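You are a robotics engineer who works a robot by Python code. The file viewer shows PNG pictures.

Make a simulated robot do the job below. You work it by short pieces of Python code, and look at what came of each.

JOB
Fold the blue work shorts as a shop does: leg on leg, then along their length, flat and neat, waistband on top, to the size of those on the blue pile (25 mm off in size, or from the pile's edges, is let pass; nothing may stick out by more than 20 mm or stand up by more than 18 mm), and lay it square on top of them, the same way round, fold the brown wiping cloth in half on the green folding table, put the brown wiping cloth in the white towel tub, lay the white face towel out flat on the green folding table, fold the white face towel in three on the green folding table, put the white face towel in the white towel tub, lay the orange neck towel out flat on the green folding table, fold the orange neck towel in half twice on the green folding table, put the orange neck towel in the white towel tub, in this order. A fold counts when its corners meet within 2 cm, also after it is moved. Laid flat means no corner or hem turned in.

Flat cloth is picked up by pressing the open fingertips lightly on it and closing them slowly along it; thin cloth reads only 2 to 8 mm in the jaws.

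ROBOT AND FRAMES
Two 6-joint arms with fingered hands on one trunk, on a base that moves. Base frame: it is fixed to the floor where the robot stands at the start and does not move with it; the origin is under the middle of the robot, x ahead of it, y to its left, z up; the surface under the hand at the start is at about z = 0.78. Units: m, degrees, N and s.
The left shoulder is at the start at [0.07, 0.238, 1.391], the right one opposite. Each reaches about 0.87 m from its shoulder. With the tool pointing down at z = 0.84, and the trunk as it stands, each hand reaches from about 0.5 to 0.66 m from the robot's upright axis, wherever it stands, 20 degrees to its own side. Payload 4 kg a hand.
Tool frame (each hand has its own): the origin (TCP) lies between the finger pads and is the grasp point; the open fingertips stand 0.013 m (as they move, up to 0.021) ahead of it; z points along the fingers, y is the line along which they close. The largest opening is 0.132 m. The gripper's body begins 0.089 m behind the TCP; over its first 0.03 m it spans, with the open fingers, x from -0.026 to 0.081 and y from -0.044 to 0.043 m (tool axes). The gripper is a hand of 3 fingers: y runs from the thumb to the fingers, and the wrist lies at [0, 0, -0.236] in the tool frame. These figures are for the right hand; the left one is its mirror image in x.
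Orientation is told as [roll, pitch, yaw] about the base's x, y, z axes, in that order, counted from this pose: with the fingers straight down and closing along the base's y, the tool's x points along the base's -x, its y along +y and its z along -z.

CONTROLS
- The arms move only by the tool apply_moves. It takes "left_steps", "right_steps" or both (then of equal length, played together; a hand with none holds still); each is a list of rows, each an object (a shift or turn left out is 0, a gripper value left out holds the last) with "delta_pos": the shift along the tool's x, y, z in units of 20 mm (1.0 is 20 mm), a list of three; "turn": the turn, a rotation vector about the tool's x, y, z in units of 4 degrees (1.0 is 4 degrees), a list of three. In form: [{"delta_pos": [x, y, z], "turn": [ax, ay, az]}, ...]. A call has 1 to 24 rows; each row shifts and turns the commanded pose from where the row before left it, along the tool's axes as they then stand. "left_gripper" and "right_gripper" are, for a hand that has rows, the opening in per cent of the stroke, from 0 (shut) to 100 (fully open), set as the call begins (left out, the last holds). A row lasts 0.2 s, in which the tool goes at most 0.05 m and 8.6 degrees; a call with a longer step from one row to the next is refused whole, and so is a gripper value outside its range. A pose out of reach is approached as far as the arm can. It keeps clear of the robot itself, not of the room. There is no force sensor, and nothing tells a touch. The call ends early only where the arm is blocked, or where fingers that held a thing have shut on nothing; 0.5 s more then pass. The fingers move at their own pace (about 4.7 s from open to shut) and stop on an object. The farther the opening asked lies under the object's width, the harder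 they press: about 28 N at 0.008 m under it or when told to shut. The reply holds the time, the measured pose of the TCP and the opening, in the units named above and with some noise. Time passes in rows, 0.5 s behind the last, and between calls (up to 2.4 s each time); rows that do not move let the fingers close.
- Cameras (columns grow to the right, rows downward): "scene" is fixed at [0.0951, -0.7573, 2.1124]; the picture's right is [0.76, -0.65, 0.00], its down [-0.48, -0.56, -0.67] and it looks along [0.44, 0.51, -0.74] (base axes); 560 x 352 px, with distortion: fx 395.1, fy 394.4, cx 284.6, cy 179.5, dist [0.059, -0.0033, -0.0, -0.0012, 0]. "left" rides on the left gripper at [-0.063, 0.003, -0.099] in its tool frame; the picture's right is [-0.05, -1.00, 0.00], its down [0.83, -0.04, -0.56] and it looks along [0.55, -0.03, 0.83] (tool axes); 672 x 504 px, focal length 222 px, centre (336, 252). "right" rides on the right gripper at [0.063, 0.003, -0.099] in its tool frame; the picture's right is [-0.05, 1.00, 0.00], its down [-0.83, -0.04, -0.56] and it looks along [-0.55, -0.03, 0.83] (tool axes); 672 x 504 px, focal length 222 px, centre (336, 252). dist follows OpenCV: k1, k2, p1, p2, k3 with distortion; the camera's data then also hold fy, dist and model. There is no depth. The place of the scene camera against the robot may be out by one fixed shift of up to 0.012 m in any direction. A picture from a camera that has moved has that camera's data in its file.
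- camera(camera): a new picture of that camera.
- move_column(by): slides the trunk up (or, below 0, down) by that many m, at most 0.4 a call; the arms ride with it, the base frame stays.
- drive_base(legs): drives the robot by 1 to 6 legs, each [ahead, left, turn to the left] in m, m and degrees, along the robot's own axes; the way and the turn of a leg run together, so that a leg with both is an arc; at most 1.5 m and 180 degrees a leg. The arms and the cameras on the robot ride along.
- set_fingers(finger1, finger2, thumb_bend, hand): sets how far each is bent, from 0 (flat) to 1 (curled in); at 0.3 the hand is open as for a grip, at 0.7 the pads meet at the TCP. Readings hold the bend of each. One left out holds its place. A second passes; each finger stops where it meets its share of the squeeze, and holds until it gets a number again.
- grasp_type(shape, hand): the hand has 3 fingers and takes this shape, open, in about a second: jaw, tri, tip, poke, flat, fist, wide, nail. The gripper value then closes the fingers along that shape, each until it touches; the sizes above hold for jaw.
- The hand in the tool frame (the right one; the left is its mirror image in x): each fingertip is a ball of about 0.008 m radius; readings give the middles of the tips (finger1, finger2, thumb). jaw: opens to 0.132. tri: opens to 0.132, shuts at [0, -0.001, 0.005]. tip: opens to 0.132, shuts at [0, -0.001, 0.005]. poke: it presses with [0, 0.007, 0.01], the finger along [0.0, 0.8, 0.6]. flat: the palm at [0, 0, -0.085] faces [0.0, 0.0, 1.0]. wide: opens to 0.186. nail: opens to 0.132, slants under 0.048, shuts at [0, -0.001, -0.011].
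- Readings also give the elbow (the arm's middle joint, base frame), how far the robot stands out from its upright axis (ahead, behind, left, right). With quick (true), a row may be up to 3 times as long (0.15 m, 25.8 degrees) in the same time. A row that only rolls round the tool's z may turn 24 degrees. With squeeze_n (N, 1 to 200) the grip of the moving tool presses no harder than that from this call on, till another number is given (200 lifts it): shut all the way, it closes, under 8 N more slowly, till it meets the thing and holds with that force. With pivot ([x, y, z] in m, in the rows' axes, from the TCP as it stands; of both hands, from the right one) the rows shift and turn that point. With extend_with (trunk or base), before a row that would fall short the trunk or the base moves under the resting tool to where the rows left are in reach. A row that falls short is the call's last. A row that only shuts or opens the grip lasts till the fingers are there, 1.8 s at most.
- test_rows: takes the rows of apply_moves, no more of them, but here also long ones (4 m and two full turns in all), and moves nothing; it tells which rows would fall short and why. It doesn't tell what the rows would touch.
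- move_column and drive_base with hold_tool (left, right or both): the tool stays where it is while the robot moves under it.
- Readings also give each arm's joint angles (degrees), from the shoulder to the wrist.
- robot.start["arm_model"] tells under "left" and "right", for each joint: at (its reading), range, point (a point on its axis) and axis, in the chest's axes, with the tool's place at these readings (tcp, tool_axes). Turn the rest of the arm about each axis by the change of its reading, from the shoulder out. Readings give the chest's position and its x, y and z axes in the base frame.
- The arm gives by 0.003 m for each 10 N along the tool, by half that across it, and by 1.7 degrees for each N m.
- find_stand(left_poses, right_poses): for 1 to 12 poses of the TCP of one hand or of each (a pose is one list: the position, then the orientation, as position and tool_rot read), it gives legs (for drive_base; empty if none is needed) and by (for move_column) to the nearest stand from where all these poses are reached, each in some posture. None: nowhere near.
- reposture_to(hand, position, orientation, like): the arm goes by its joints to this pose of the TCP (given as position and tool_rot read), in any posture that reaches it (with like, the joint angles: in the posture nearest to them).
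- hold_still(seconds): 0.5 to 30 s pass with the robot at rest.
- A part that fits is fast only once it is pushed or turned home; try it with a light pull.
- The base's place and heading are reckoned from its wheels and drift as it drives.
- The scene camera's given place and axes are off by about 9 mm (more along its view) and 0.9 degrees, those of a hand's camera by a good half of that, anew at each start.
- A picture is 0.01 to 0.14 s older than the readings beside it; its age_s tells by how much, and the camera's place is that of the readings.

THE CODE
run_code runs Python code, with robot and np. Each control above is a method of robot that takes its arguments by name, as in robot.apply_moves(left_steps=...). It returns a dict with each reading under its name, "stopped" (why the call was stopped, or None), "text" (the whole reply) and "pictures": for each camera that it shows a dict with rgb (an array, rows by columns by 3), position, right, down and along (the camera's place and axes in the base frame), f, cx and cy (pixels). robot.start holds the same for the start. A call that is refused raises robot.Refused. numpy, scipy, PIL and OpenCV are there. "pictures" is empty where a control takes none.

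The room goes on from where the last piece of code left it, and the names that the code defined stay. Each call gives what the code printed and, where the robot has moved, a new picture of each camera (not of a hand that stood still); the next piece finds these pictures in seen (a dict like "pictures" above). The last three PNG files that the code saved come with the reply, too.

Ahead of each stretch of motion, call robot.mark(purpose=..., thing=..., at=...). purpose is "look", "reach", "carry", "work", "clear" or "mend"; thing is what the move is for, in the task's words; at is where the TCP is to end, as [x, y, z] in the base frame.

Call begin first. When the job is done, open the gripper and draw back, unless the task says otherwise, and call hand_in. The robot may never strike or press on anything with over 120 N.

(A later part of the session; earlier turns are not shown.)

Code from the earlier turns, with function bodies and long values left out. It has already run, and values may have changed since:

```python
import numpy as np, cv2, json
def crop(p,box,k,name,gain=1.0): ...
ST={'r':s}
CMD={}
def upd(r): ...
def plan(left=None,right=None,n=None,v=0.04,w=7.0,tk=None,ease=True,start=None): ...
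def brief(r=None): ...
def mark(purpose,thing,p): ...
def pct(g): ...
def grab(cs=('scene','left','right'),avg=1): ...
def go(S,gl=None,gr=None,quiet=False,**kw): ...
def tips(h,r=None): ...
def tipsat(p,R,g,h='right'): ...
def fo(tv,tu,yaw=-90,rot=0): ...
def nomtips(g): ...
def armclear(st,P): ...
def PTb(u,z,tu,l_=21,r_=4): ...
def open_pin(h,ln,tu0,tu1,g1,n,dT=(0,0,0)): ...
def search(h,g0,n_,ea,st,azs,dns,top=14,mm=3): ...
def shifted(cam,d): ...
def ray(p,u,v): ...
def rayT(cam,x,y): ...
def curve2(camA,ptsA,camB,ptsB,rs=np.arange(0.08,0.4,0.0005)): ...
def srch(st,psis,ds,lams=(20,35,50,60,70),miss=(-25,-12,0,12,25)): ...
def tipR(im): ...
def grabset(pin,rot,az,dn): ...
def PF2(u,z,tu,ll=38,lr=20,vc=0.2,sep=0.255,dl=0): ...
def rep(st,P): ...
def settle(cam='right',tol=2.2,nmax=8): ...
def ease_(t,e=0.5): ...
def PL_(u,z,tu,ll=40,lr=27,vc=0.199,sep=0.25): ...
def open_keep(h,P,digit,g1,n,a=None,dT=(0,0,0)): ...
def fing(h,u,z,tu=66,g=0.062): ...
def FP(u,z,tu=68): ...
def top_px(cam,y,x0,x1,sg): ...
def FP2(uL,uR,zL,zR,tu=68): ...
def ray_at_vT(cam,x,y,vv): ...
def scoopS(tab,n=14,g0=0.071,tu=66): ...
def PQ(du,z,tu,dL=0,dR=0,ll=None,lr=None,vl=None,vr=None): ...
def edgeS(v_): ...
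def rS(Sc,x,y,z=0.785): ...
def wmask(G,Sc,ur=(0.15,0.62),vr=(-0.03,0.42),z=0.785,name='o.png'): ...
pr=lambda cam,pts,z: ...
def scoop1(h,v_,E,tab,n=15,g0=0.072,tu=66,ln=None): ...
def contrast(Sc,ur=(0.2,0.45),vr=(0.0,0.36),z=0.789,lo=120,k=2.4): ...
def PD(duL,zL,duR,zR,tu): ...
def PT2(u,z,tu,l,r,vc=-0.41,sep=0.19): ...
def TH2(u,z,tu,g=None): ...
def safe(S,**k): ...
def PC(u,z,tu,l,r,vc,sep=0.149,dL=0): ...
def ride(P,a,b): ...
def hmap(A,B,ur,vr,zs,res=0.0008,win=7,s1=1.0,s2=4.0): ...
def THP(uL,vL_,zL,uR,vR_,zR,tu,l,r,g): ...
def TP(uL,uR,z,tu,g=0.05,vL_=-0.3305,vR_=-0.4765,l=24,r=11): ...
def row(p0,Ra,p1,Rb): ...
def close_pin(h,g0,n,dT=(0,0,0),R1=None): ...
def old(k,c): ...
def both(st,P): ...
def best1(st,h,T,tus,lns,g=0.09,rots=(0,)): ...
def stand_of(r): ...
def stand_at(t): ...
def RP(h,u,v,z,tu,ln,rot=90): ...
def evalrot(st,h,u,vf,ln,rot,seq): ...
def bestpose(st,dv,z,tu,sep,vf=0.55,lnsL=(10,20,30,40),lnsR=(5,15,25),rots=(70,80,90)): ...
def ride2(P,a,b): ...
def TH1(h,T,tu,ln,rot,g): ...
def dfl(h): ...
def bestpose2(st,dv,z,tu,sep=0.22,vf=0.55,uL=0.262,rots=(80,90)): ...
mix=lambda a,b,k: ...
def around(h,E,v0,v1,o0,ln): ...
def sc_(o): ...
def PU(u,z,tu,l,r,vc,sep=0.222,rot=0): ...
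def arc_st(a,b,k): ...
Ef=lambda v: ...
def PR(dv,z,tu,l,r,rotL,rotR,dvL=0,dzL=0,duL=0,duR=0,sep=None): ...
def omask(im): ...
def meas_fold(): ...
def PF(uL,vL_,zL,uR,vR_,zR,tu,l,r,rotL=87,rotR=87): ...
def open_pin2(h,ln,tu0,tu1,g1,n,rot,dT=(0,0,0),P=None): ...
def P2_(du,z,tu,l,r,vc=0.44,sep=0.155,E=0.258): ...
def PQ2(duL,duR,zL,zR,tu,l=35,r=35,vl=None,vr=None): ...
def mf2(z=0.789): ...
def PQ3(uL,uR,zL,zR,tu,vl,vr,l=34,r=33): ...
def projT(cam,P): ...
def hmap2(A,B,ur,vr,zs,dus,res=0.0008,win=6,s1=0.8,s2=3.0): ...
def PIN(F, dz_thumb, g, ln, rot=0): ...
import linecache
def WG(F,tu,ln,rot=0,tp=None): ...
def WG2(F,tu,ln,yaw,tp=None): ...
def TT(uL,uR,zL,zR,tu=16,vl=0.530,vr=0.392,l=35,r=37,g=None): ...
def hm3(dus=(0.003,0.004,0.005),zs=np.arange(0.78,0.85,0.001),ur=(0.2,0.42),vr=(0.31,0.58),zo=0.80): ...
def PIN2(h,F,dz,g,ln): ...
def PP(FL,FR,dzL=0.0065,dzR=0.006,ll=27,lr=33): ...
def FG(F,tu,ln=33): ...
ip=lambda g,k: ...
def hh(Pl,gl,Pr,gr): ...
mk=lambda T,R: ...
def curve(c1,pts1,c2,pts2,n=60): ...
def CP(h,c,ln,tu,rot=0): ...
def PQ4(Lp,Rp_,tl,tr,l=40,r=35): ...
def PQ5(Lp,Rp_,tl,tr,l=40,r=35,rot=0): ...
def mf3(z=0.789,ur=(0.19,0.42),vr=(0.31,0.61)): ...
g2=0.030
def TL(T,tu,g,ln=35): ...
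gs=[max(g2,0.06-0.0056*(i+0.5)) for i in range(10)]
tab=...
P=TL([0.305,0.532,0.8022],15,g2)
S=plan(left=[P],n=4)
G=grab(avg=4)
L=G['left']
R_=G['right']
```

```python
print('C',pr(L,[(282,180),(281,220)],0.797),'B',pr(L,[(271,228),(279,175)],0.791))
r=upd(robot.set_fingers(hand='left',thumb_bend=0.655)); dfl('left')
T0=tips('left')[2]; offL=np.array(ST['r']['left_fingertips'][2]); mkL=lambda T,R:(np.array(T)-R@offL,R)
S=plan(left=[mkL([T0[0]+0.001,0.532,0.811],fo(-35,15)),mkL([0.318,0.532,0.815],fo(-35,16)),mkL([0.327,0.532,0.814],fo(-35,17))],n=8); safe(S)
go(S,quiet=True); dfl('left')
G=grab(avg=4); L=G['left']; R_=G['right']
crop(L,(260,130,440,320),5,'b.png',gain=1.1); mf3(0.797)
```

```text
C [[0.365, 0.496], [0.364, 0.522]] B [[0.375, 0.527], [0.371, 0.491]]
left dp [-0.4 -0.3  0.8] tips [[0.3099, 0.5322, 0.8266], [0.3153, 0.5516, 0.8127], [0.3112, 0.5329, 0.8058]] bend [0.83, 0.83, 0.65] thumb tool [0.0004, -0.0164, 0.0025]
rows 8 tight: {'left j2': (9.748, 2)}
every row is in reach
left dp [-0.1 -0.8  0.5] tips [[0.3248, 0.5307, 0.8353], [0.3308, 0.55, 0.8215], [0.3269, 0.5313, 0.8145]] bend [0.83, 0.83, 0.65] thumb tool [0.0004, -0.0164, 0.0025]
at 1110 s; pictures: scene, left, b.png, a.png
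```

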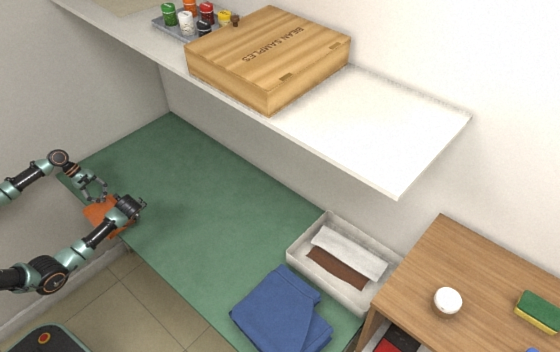

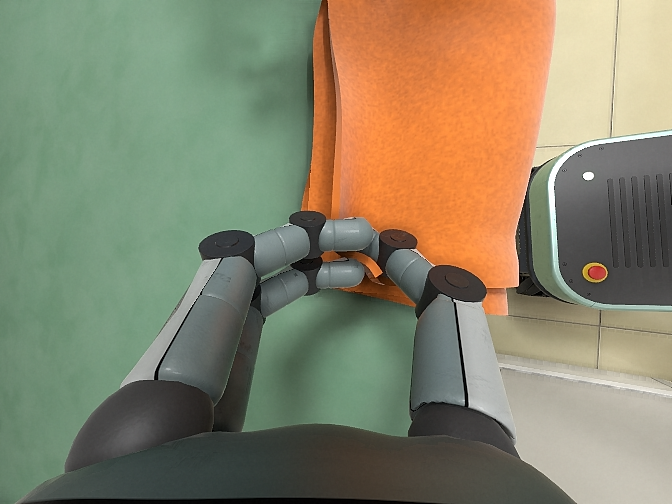

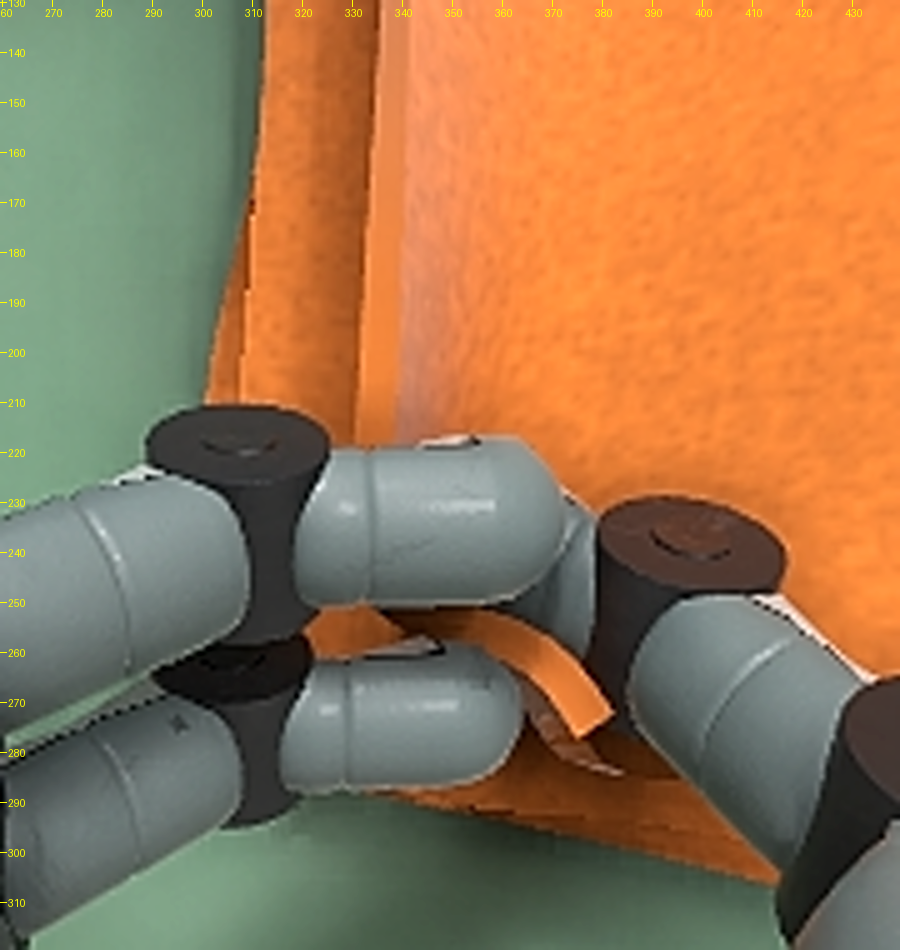

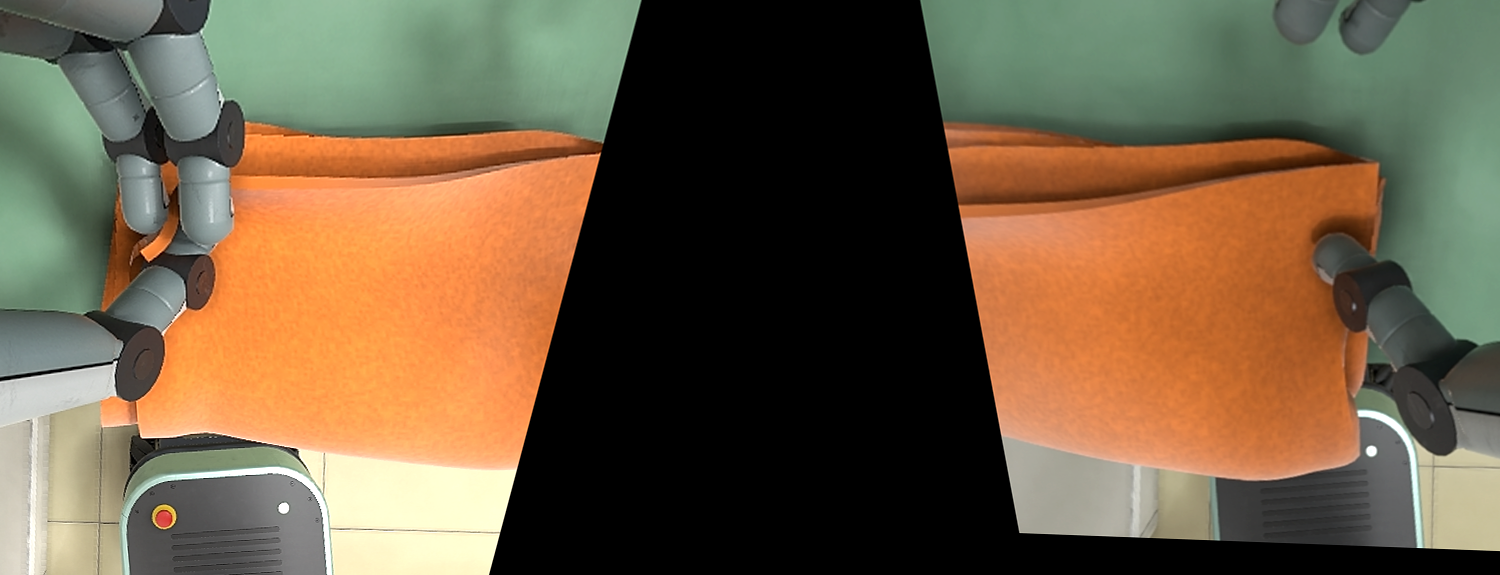

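```python
print('C',pr(L,[(309.5,180),(307.5,208)],0.797),'B',pr(L,[(301,208)],0.791))
S=plan(left=[mkL([0.335,0.532,0.8135],fo(-35,17.5)),mkL([0.3395,0.532,0.811],fo(-35,18))],n=6); safe(S)
go(S,quiet=True); dfl('left')
G=grab(avg=4); L=G['left']; R_=G['right']
crop(L,(280,130,460,320),5,'b.png',gain=1.1); mf3(0.797)
```

```text
C [[0.366, 0.492], [0.366, 0.511]] B [[0.374, 0.509]]
rows 6 tight: {'left j2': (10.383, 0)}
every row is in reach
left dp [-0.2 -0.7  0.6] tips [[0.3368, 0.5308, 0.8323], [0.3431, 0.5501, 0.8186], [0.3394, 0.5314, 0.8115]] bend [0.83, 0.83, 0.65] thumb tool [0.0004, -0.0164, 0.0025]
at 1111 s; pictures: scene, left, b.png, a.png
```

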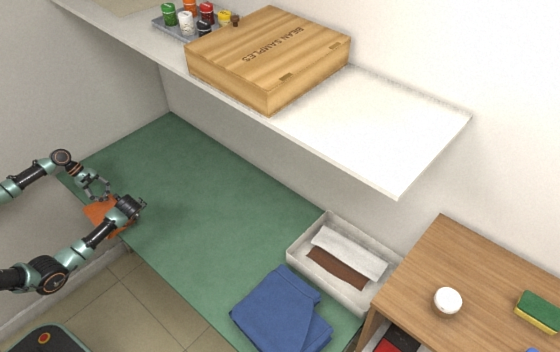

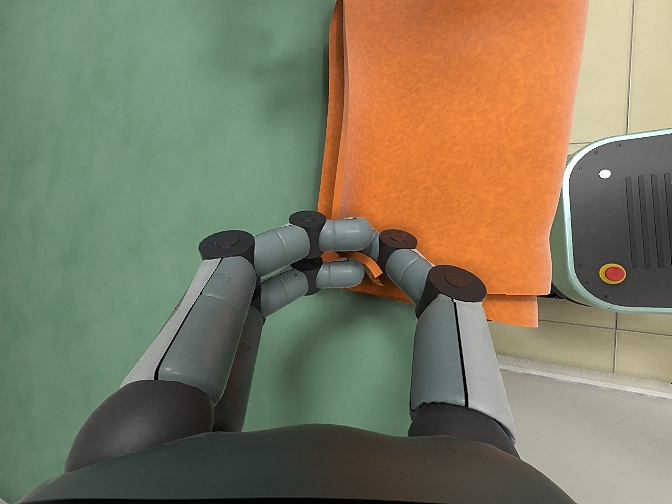

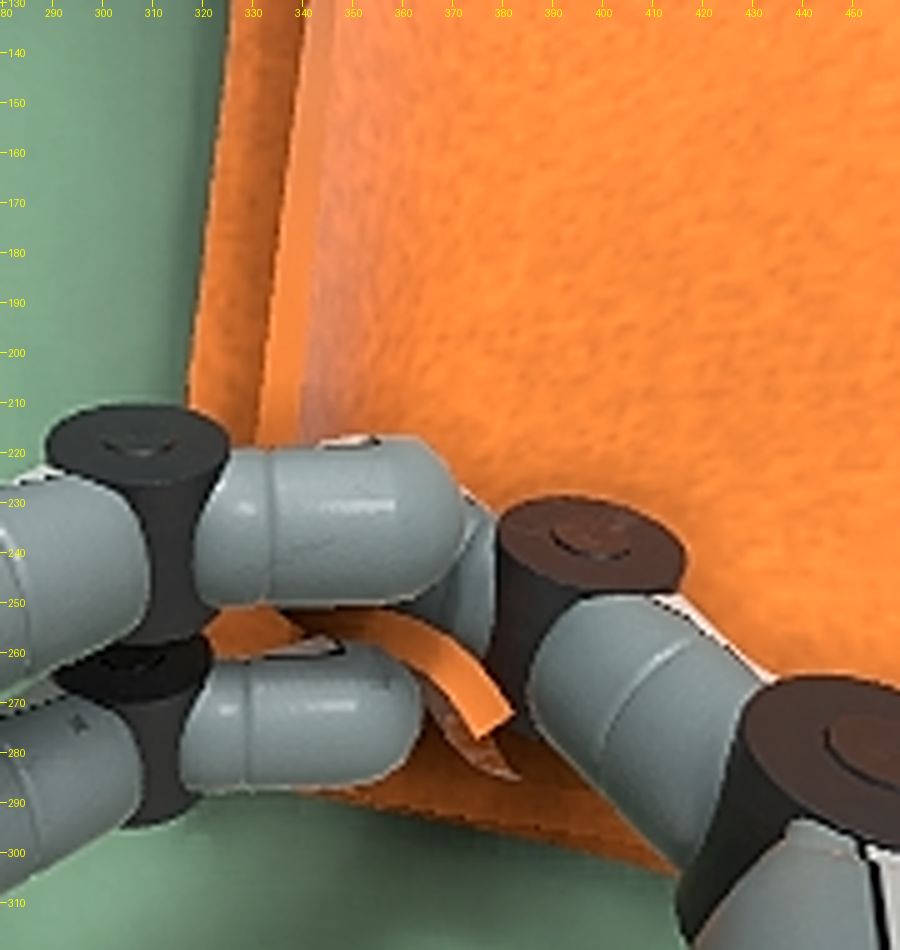

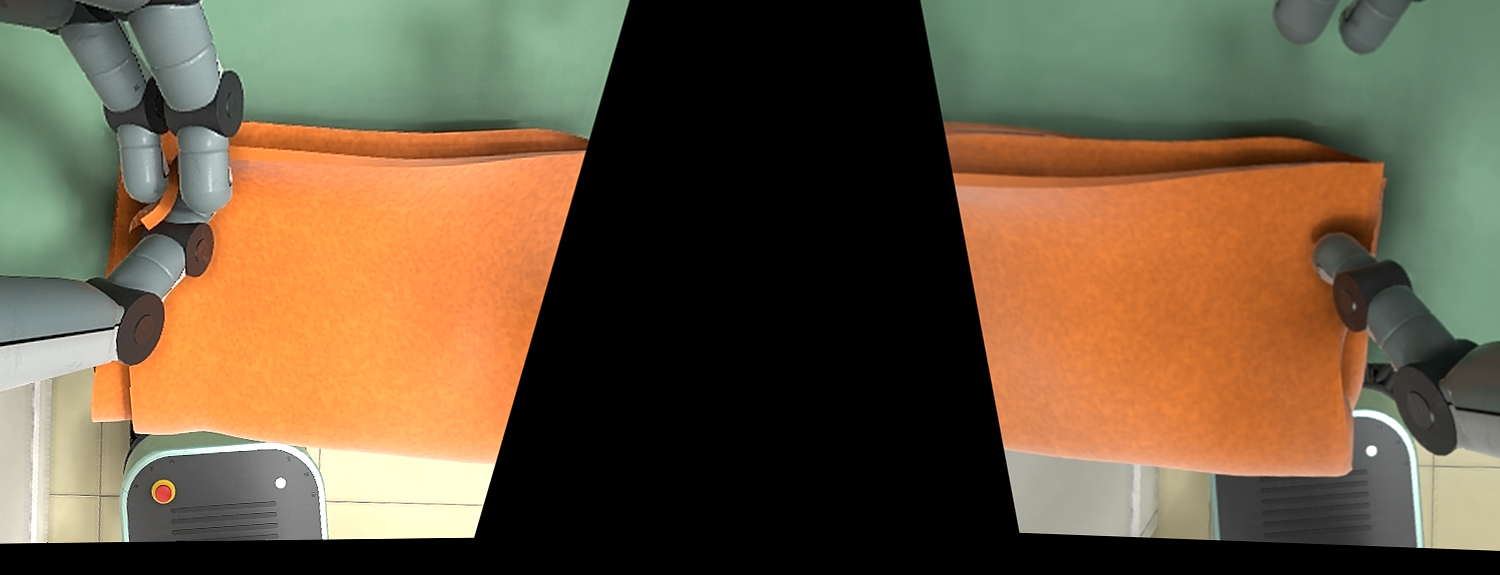

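```python
G=grab(avg=3); L=G['left']; R_=G['right']
from PIL import Image
Image.fromarray(L['rgb']).resize((1008,756)).save('l.png'); Image.fromarray(R_['rgb']).resize((1008,756)).save('r.png')
mf2(0.80)
brief(ST['r']); print(tips('left'),tips('right'))
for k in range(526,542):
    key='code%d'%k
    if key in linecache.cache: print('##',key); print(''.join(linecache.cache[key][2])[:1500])
```

```text
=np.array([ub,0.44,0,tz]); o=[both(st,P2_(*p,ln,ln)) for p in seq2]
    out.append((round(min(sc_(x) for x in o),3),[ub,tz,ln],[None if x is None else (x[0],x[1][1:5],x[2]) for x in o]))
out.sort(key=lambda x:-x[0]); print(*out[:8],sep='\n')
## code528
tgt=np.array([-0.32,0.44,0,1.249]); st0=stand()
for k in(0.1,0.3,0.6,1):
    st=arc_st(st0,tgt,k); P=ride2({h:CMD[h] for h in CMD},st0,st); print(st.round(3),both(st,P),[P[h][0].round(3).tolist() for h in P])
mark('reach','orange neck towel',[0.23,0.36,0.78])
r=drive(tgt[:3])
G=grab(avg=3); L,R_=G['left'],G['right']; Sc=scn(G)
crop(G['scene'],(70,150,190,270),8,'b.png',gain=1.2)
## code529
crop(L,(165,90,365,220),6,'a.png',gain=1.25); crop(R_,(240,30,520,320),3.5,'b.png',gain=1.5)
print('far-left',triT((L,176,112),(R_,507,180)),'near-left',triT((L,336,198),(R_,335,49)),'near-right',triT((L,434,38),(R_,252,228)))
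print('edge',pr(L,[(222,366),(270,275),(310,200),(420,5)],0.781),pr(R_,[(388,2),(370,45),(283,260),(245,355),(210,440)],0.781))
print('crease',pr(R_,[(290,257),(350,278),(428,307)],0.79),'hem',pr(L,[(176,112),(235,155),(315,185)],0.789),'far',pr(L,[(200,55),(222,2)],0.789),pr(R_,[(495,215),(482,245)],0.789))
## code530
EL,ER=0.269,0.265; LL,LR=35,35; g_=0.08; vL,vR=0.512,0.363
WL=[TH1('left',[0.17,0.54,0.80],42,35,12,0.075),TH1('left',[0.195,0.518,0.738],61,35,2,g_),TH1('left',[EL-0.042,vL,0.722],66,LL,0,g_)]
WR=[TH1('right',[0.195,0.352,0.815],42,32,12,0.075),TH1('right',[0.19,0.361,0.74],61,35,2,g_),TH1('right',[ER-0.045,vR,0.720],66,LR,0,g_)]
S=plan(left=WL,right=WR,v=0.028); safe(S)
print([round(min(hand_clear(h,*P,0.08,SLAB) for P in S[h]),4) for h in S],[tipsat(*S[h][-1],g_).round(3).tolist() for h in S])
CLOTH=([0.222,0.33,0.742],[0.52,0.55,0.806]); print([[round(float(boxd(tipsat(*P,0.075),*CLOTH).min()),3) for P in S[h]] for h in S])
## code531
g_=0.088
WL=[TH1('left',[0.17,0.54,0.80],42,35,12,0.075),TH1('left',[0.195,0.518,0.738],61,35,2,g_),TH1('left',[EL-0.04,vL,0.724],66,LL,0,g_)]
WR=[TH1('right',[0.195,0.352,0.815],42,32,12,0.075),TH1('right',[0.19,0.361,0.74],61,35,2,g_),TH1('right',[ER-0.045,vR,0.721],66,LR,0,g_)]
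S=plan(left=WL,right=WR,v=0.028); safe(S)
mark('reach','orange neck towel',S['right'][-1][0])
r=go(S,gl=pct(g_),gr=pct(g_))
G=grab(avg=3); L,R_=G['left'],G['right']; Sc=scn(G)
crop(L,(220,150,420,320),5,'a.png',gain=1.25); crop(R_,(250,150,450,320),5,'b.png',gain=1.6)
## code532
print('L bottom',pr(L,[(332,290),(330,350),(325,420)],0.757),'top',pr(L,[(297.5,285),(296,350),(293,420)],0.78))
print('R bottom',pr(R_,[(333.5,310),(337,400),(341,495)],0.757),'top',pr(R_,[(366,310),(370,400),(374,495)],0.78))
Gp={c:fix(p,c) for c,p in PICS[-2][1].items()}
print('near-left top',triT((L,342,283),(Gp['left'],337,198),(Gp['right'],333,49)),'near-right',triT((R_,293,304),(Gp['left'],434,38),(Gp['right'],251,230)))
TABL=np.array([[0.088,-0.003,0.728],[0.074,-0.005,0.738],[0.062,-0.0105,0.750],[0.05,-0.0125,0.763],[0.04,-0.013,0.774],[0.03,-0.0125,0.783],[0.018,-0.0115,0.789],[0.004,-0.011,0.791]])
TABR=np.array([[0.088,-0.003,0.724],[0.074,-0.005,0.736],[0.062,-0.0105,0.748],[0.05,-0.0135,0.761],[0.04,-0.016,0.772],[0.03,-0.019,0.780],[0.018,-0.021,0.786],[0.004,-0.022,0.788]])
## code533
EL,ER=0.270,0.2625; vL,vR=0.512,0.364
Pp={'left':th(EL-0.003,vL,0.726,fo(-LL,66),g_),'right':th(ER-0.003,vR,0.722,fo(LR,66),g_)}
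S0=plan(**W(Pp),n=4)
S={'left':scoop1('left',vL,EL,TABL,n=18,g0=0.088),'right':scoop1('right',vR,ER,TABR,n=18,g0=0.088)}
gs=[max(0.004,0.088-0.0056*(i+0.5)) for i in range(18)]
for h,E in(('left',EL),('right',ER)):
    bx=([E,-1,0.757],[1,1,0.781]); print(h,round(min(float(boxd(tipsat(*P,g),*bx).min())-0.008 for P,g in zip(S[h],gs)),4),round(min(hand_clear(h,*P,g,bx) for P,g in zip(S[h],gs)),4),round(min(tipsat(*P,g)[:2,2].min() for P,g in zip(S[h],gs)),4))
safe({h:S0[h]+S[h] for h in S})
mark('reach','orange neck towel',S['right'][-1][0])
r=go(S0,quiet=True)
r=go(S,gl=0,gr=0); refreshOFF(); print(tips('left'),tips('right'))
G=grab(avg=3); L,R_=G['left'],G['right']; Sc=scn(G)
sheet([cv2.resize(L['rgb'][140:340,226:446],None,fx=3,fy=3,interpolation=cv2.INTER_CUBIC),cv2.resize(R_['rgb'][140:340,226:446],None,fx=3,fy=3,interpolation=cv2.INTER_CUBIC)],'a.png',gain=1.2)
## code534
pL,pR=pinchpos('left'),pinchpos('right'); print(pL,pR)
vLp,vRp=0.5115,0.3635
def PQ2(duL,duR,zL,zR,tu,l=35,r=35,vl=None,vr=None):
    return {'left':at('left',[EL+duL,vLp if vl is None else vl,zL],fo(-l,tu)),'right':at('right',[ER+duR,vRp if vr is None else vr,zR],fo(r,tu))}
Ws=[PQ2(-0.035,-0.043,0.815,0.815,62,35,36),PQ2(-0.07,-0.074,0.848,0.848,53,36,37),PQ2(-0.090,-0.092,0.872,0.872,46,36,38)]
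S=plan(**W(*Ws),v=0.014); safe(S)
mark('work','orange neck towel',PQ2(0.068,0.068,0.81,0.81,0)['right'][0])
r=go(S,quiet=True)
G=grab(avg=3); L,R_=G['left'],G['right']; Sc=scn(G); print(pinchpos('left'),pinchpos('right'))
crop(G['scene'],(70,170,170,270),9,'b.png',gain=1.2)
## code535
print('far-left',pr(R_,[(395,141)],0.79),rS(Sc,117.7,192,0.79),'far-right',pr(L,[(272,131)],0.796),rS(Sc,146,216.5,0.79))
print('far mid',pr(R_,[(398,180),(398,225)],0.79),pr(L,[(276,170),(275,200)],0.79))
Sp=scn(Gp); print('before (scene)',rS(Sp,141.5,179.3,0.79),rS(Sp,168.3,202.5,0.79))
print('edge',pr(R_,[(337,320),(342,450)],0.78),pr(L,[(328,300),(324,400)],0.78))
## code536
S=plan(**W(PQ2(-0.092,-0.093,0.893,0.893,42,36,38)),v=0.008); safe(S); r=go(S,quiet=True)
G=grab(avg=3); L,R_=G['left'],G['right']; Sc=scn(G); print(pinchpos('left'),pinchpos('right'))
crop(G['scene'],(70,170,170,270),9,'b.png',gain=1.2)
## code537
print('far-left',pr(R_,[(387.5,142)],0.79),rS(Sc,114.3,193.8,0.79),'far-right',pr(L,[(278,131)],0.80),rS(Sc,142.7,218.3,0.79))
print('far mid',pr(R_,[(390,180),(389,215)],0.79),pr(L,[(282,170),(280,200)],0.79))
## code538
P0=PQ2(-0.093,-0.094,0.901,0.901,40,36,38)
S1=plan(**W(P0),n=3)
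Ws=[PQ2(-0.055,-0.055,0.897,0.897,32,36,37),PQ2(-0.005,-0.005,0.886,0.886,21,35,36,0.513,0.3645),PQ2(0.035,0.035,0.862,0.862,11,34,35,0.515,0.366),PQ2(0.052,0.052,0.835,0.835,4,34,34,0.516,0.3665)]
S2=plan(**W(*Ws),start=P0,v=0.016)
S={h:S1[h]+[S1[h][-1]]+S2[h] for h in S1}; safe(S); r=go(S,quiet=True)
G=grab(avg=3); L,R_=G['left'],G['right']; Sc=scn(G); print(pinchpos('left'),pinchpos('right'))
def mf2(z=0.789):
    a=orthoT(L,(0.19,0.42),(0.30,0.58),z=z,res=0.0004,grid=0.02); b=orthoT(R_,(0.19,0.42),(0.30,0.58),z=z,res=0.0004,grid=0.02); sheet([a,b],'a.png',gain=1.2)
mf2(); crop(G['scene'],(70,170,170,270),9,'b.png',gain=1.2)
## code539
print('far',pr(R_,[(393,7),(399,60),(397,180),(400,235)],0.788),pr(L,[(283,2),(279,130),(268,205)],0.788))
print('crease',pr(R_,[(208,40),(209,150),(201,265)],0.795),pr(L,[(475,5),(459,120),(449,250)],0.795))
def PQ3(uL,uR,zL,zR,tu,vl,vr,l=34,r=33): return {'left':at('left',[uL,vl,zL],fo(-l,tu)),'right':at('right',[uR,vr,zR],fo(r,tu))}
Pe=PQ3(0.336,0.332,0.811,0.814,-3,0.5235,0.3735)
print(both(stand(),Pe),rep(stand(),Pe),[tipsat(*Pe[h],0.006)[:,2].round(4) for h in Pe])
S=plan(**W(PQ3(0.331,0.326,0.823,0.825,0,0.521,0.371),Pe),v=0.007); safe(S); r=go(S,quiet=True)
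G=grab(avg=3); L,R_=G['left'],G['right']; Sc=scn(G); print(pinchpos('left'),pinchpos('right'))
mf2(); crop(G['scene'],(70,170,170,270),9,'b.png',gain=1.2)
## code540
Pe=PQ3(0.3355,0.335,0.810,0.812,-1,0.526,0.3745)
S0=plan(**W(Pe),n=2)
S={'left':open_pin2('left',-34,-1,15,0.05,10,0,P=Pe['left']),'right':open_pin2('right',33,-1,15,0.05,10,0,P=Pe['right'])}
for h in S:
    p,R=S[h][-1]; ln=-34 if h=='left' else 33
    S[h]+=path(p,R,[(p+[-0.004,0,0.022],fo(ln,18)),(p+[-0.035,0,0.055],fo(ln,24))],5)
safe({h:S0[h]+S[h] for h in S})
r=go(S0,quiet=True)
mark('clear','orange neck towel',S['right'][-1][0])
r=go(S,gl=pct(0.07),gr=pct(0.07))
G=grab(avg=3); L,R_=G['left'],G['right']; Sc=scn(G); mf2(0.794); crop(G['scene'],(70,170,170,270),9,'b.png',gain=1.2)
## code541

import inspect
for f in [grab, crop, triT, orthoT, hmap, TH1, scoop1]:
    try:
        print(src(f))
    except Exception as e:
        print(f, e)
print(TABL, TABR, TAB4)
at 1111 s; pictures: l.png, r.png, a.png
```

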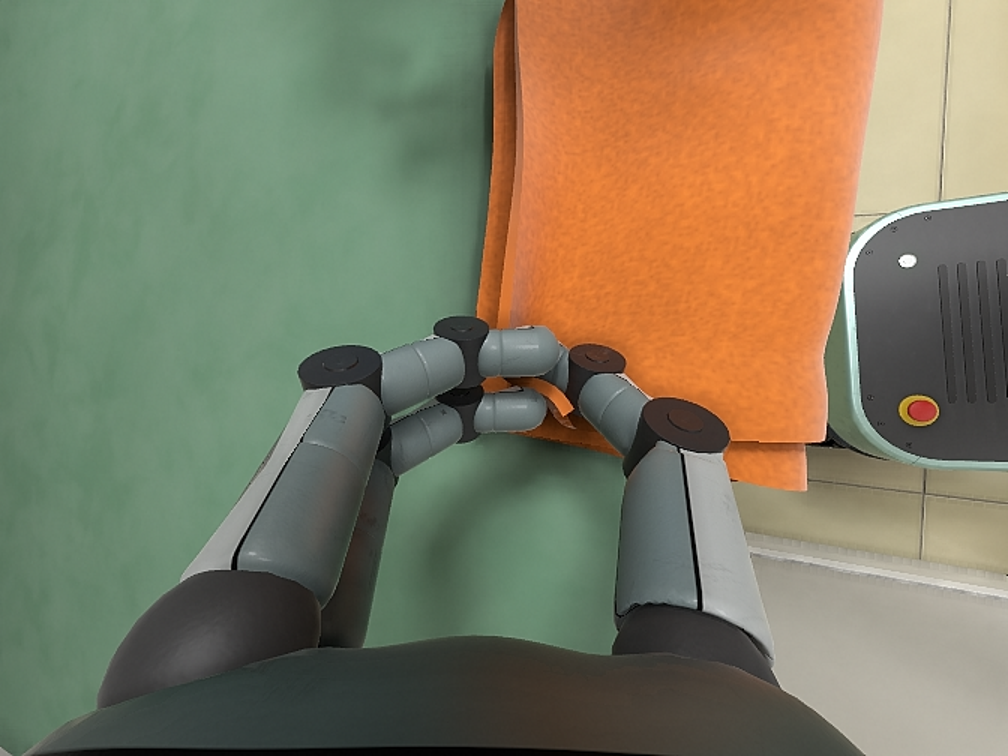

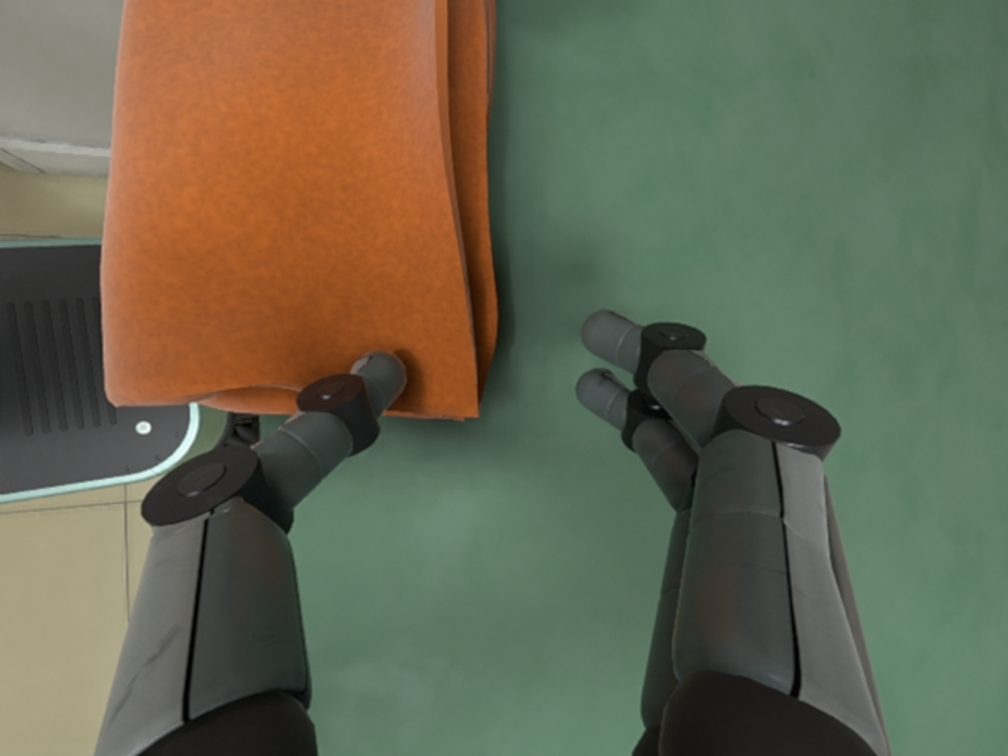

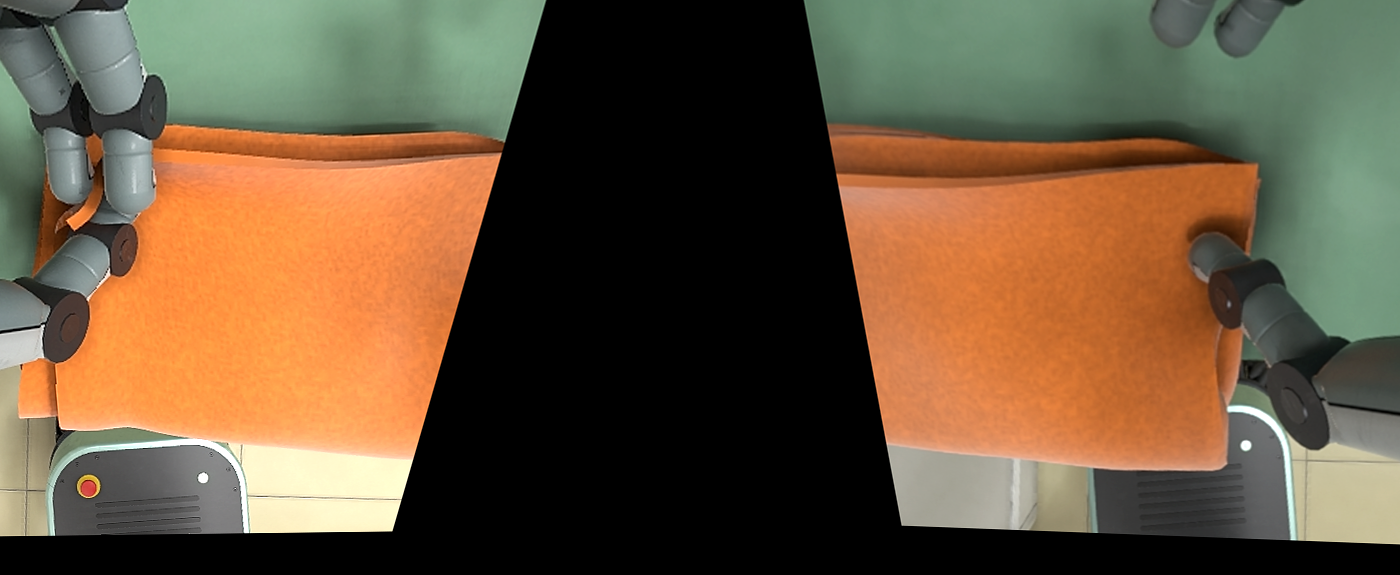

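```python
ks=sorted([int(k[4:]) for k in linecache.cache if k.startswith('code') and k[4:].isdigit()])
print(ks[-5:])
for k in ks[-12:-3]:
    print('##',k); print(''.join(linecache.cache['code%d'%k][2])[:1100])
print(tips('left'),tips('right'),ST['r'].get('left_bend'),[k for k in ST['r'].keys()])
```

```text
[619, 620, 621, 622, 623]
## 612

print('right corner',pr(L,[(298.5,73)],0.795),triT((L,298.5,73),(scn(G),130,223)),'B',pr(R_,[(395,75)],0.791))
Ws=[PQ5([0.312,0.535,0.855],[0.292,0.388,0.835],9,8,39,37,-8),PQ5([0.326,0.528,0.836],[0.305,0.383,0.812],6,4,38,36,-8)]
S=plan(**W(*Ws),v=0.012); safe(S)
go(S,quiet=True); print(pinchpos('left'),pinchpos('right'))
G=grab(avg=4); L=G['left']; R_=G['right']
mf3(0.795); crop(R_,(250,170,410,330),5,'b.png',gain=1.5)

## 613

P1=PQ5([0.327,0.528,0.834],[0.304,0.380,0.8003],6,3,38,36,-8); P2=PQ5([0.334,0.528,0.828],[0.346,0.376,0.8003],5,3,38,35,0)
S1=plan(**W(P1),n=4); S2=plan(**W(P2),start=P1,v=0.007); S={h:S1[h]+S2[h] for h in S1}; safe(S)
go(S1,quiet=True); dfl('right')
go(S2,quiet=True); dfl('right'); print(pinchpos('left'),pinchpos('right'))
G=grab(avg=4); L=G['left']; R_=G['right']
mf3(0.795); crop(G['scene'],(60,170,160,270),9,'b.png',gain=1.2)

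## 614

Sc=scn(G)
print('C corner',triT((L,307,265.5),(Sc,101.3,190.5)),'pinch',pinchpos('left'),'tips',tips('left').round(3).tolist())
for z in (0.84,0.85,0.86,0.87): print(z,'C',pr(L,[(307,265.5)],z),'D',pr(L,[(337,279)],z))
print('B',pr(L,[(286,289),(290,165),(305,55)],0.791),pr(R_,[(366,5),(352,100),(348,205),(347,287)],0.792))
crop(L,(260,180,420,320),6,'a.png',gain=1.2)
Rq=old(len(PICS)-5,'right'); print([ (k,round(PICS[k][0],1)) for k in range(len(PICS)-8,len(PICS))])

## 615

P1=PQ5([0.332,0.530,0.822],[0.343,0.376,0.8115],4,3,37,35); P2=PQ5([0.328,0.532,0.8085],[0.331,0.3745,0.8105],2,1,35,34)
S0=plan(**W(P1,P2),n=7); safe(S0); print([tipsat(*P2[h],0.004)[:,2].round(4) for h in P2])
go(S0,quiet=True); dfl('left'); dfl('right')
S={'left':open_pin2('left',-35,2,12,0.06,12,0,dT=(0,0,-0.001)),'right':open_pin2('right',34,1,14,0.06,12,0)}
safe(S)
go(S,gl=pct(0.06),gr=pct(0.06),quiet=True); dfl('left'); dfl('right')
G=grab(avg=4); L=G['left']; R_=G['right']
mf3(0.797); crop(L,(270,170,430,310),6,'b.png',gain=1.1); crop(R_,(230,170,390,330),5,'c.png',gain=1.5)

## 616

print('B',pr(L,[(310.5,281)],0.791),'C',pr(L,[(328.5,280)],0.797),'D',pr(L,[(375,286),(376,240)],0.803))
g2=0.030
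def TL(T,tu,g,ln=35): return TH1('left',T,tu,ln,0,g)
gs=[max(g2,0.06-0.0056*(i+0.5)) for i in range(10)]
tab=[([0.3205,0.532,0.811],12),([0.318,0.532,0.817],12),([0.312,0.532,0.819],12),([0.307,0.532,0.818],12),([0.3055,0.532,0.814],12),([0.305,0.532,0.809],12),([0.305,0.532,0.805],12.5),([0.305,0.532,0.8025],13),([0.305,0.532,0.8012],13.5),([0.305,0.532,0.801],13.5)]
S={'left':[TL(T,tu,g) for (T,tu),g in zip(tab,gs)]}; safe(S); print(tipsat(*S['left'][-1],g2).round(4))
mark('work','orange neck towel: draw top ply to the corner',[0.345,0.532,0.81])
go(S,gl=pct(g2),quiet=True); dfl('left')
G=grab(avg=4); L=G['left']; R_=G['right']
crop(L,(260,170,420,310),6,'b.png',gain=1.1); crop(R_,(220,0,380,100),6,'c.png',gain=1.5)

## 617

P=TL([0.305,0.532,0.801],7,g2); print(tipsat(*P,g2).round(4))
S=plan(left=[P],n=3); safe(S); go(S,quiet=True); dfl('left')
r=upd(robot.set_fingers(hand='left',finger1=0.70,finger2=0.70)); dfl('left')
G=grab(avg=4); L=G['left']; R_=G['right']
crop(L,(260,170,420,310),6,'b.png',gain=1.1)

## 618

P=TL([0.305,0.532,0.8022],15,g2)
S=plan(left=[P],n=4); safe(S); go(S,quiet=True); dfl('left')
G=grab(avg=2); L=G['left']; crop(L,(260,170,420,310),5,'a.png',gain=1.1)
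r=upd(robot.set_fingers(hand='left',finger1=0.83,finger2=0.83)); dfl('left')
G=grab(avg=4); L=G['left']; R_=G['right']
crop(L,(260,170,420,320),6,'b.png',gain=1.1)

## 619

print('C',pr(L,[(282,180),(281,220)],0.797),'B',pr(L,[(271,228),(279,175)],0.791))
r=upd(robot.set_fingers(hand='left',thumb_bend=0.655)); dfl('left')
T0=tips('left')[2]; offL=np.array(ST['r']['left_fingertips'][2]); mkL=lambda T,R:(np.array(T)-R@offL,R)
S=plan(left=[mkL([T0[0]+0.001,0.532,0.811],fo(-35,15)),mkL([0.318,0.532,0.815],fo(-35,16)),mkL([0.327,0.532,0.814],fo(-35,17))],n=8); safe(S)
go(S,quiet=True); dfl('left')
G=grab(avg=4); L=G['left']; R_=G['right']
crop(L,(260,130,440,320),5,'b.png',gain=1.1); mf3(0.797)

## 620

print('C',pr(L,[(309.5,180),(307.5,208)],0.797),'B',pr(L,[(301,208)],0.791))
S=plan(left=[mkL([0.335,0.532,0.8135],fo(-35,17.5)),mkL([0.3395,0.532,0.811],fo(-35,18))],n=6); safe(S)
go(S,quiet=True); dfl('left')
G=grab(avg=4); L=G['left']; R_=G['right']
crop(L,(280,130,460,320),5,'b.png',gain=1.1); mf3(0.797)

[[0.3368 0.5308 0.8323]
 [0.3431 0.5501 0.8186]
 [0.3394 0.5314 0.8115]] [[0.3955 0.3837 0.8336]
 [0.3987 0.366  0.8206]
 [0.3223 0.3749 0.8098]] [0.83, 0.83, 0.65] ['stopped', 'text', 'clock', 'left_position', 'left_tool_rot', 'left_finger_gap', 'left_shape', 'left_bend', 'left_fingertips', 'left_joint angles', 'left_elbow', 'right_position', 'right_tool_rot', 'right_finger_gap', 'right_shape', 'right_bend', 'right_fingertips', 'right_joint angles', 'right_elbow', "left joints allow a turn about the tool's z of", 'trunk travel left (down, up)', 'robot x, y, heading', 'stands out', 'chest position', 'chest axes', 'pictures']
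at 1111 s; pictures: none, as the robot has not moved
```

```python
mark('clear','orange neck towel',[0.34,0.53,0.83])
S=plan(left=[mkL([0.3395,0.532,0.8055],fo(-35,17))],n=3); safe(S)
go(S,quiet=True); dfl('left')
r=upd(robot.set_fingers(hand='left',finger1=0.55,finger2=0.55)); dfl('left')
G=grab(avg=4); L=G['left']; R_=G['right']
crop(L,(250,150,450,330),5,'b.png',gain=1.1); mf3(0.797); print(tips('left'))
```

```text
rows 3 tight: {'left j2': (11.049, 0)}
every row is in reach
left dp [ 0.4 -1.   1.2] tips [[0.3378, 0.5306, 0.8276], [0.3438, 0.5498, 0.8136], [0.3399, 0.5311, 0.8067]] bend [0.83, 0.83, 0.65] thumb tool [0.0004, -0.0164, 0.0025]
left dp [ 0.1 -0.8  0.9] tips [[0.3838, 0.5203, 0.8261], [0.3875, 0.5389, 0.8119], [0.3408, 0.5306, 0.8072]] bend [0.56, 0.56, 0.65] thumb tool [-0.0003, -0.015, 0.0025]
[[0.3838 0.5203 0.8261]
 [0.3875 0.5389 0.8119]
 [0.3408 0.5306 0.8072]]
at 1114 s; pictures: scene, left, b.png, a.png
```

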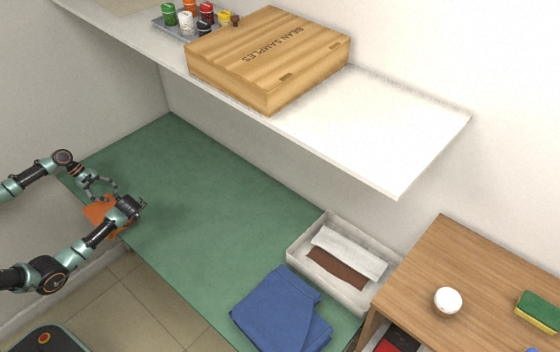

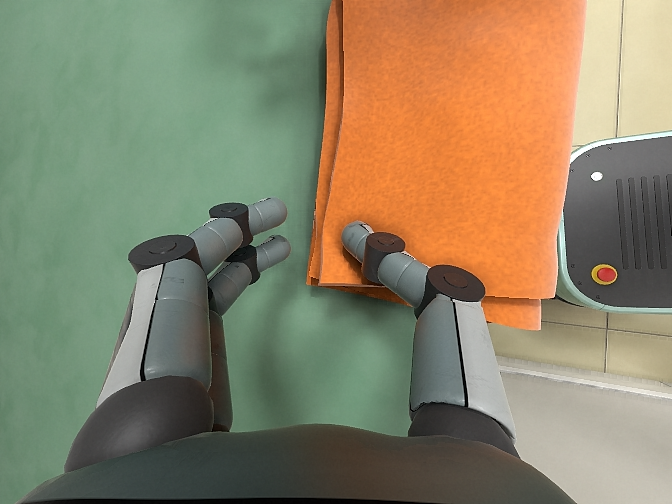

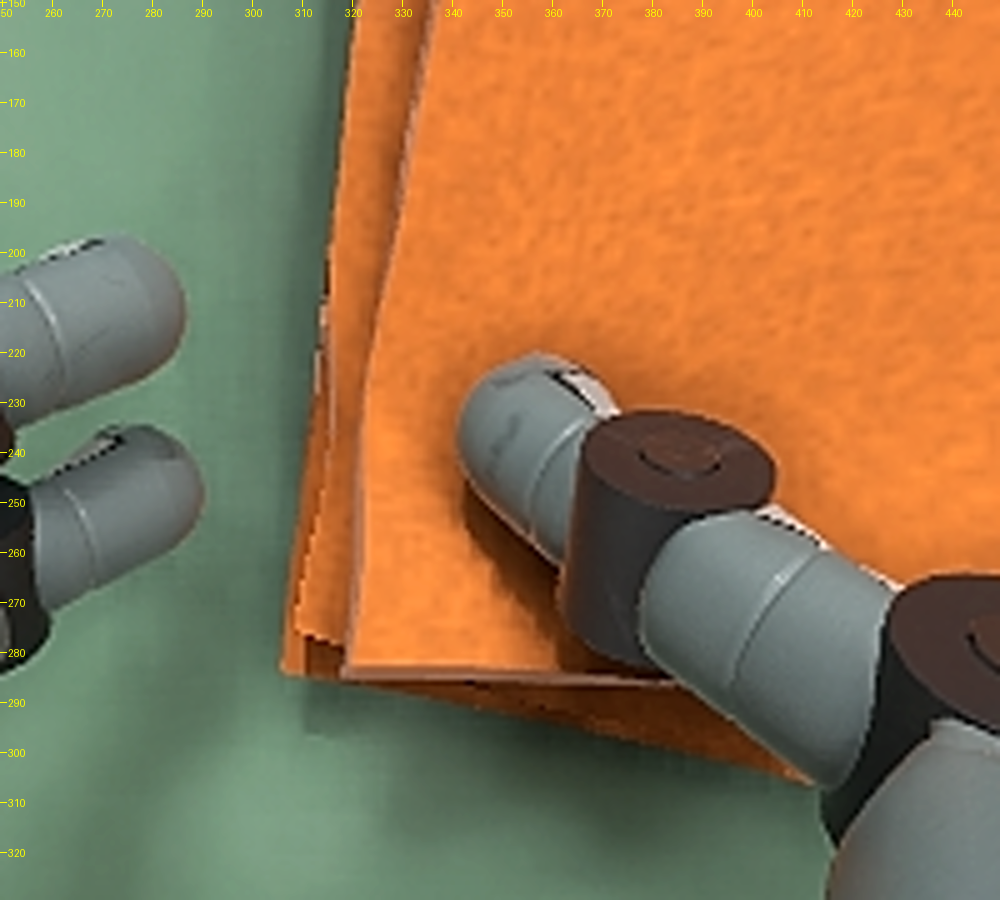

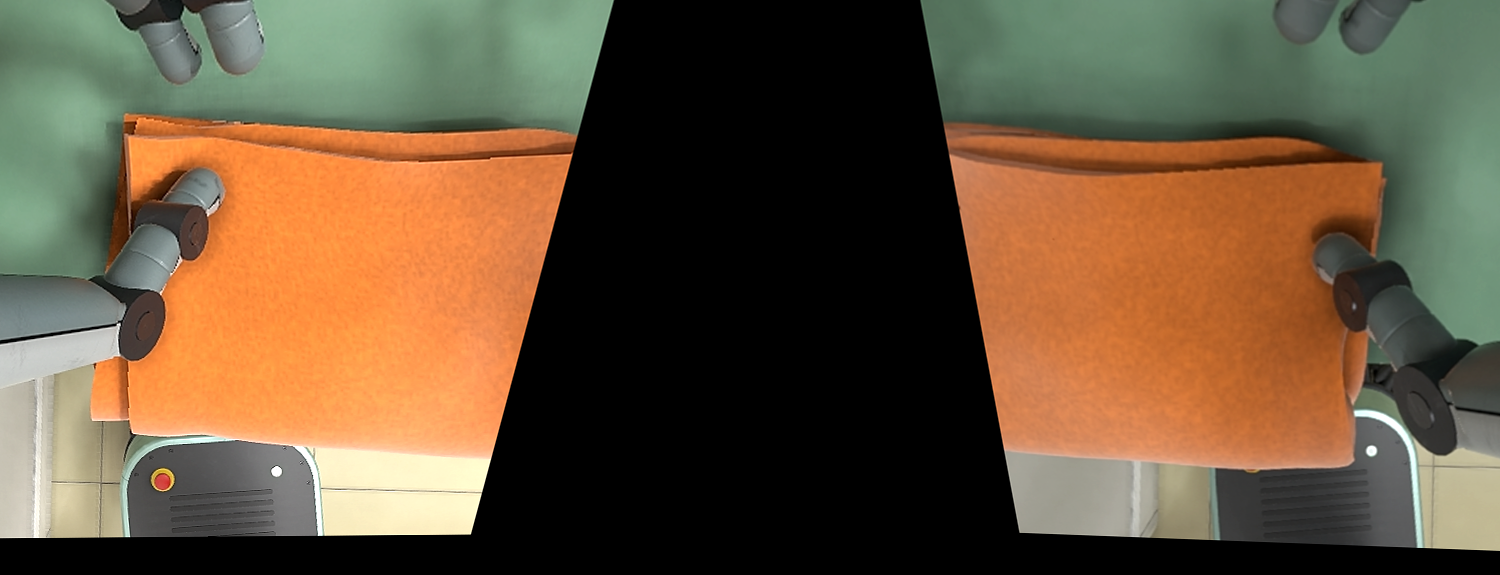

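```python
offL=np.array(ST['r']['left_fingertips'][2]); TLn=tips('left')[2]; TRn=tips('right')[2]
print(offL,nomtips(0.06)[2],CMD['right'][0])
WL=[mkL([0.340,0.532,0.822],fo(-35,17)),mkL([0.332,0.538,0.842],fo(-35,20)),mkL([0.305,0.55,0.855],fo(-35,25))]
WR=[TH1('right',[0.3225,0.375,0.824],14,34,0,0.06),TH1('right',[0.315,0.373,0.843],18,34,0,0.06),TH1('right',[0.29,0.372,0.856],25,34,0,0.06)]
S=plan(left=WL,right=WR,v=0.015); safe(S)
mark('clear','orange neck towel',S['left'][-1][0])
go(S,quiet=True)
G=grab(avg=4); L=G['left']; R_=G['right']
Image.fromarray(L['rgb']).resize((1344,1008),Image.BICUBIC).save('l.png'); Image.fromarray(R_['rgb']).resize((1344,1008),Image.BICUBIC).save('r.png'); mf3(0.797)
```

```text
[-0.0003 -0.015   0.0025] [ 0.     -0.0385  0.004 ] [0.35920178 0.37221357 0.82309363]
rows 6 tight: {'left j2': (9.466, 5), 'right j2': (8.457, 5)}
every row is in reach
at 1115 s; pictures: scene, right, left, l.png, r.png, a.png
```

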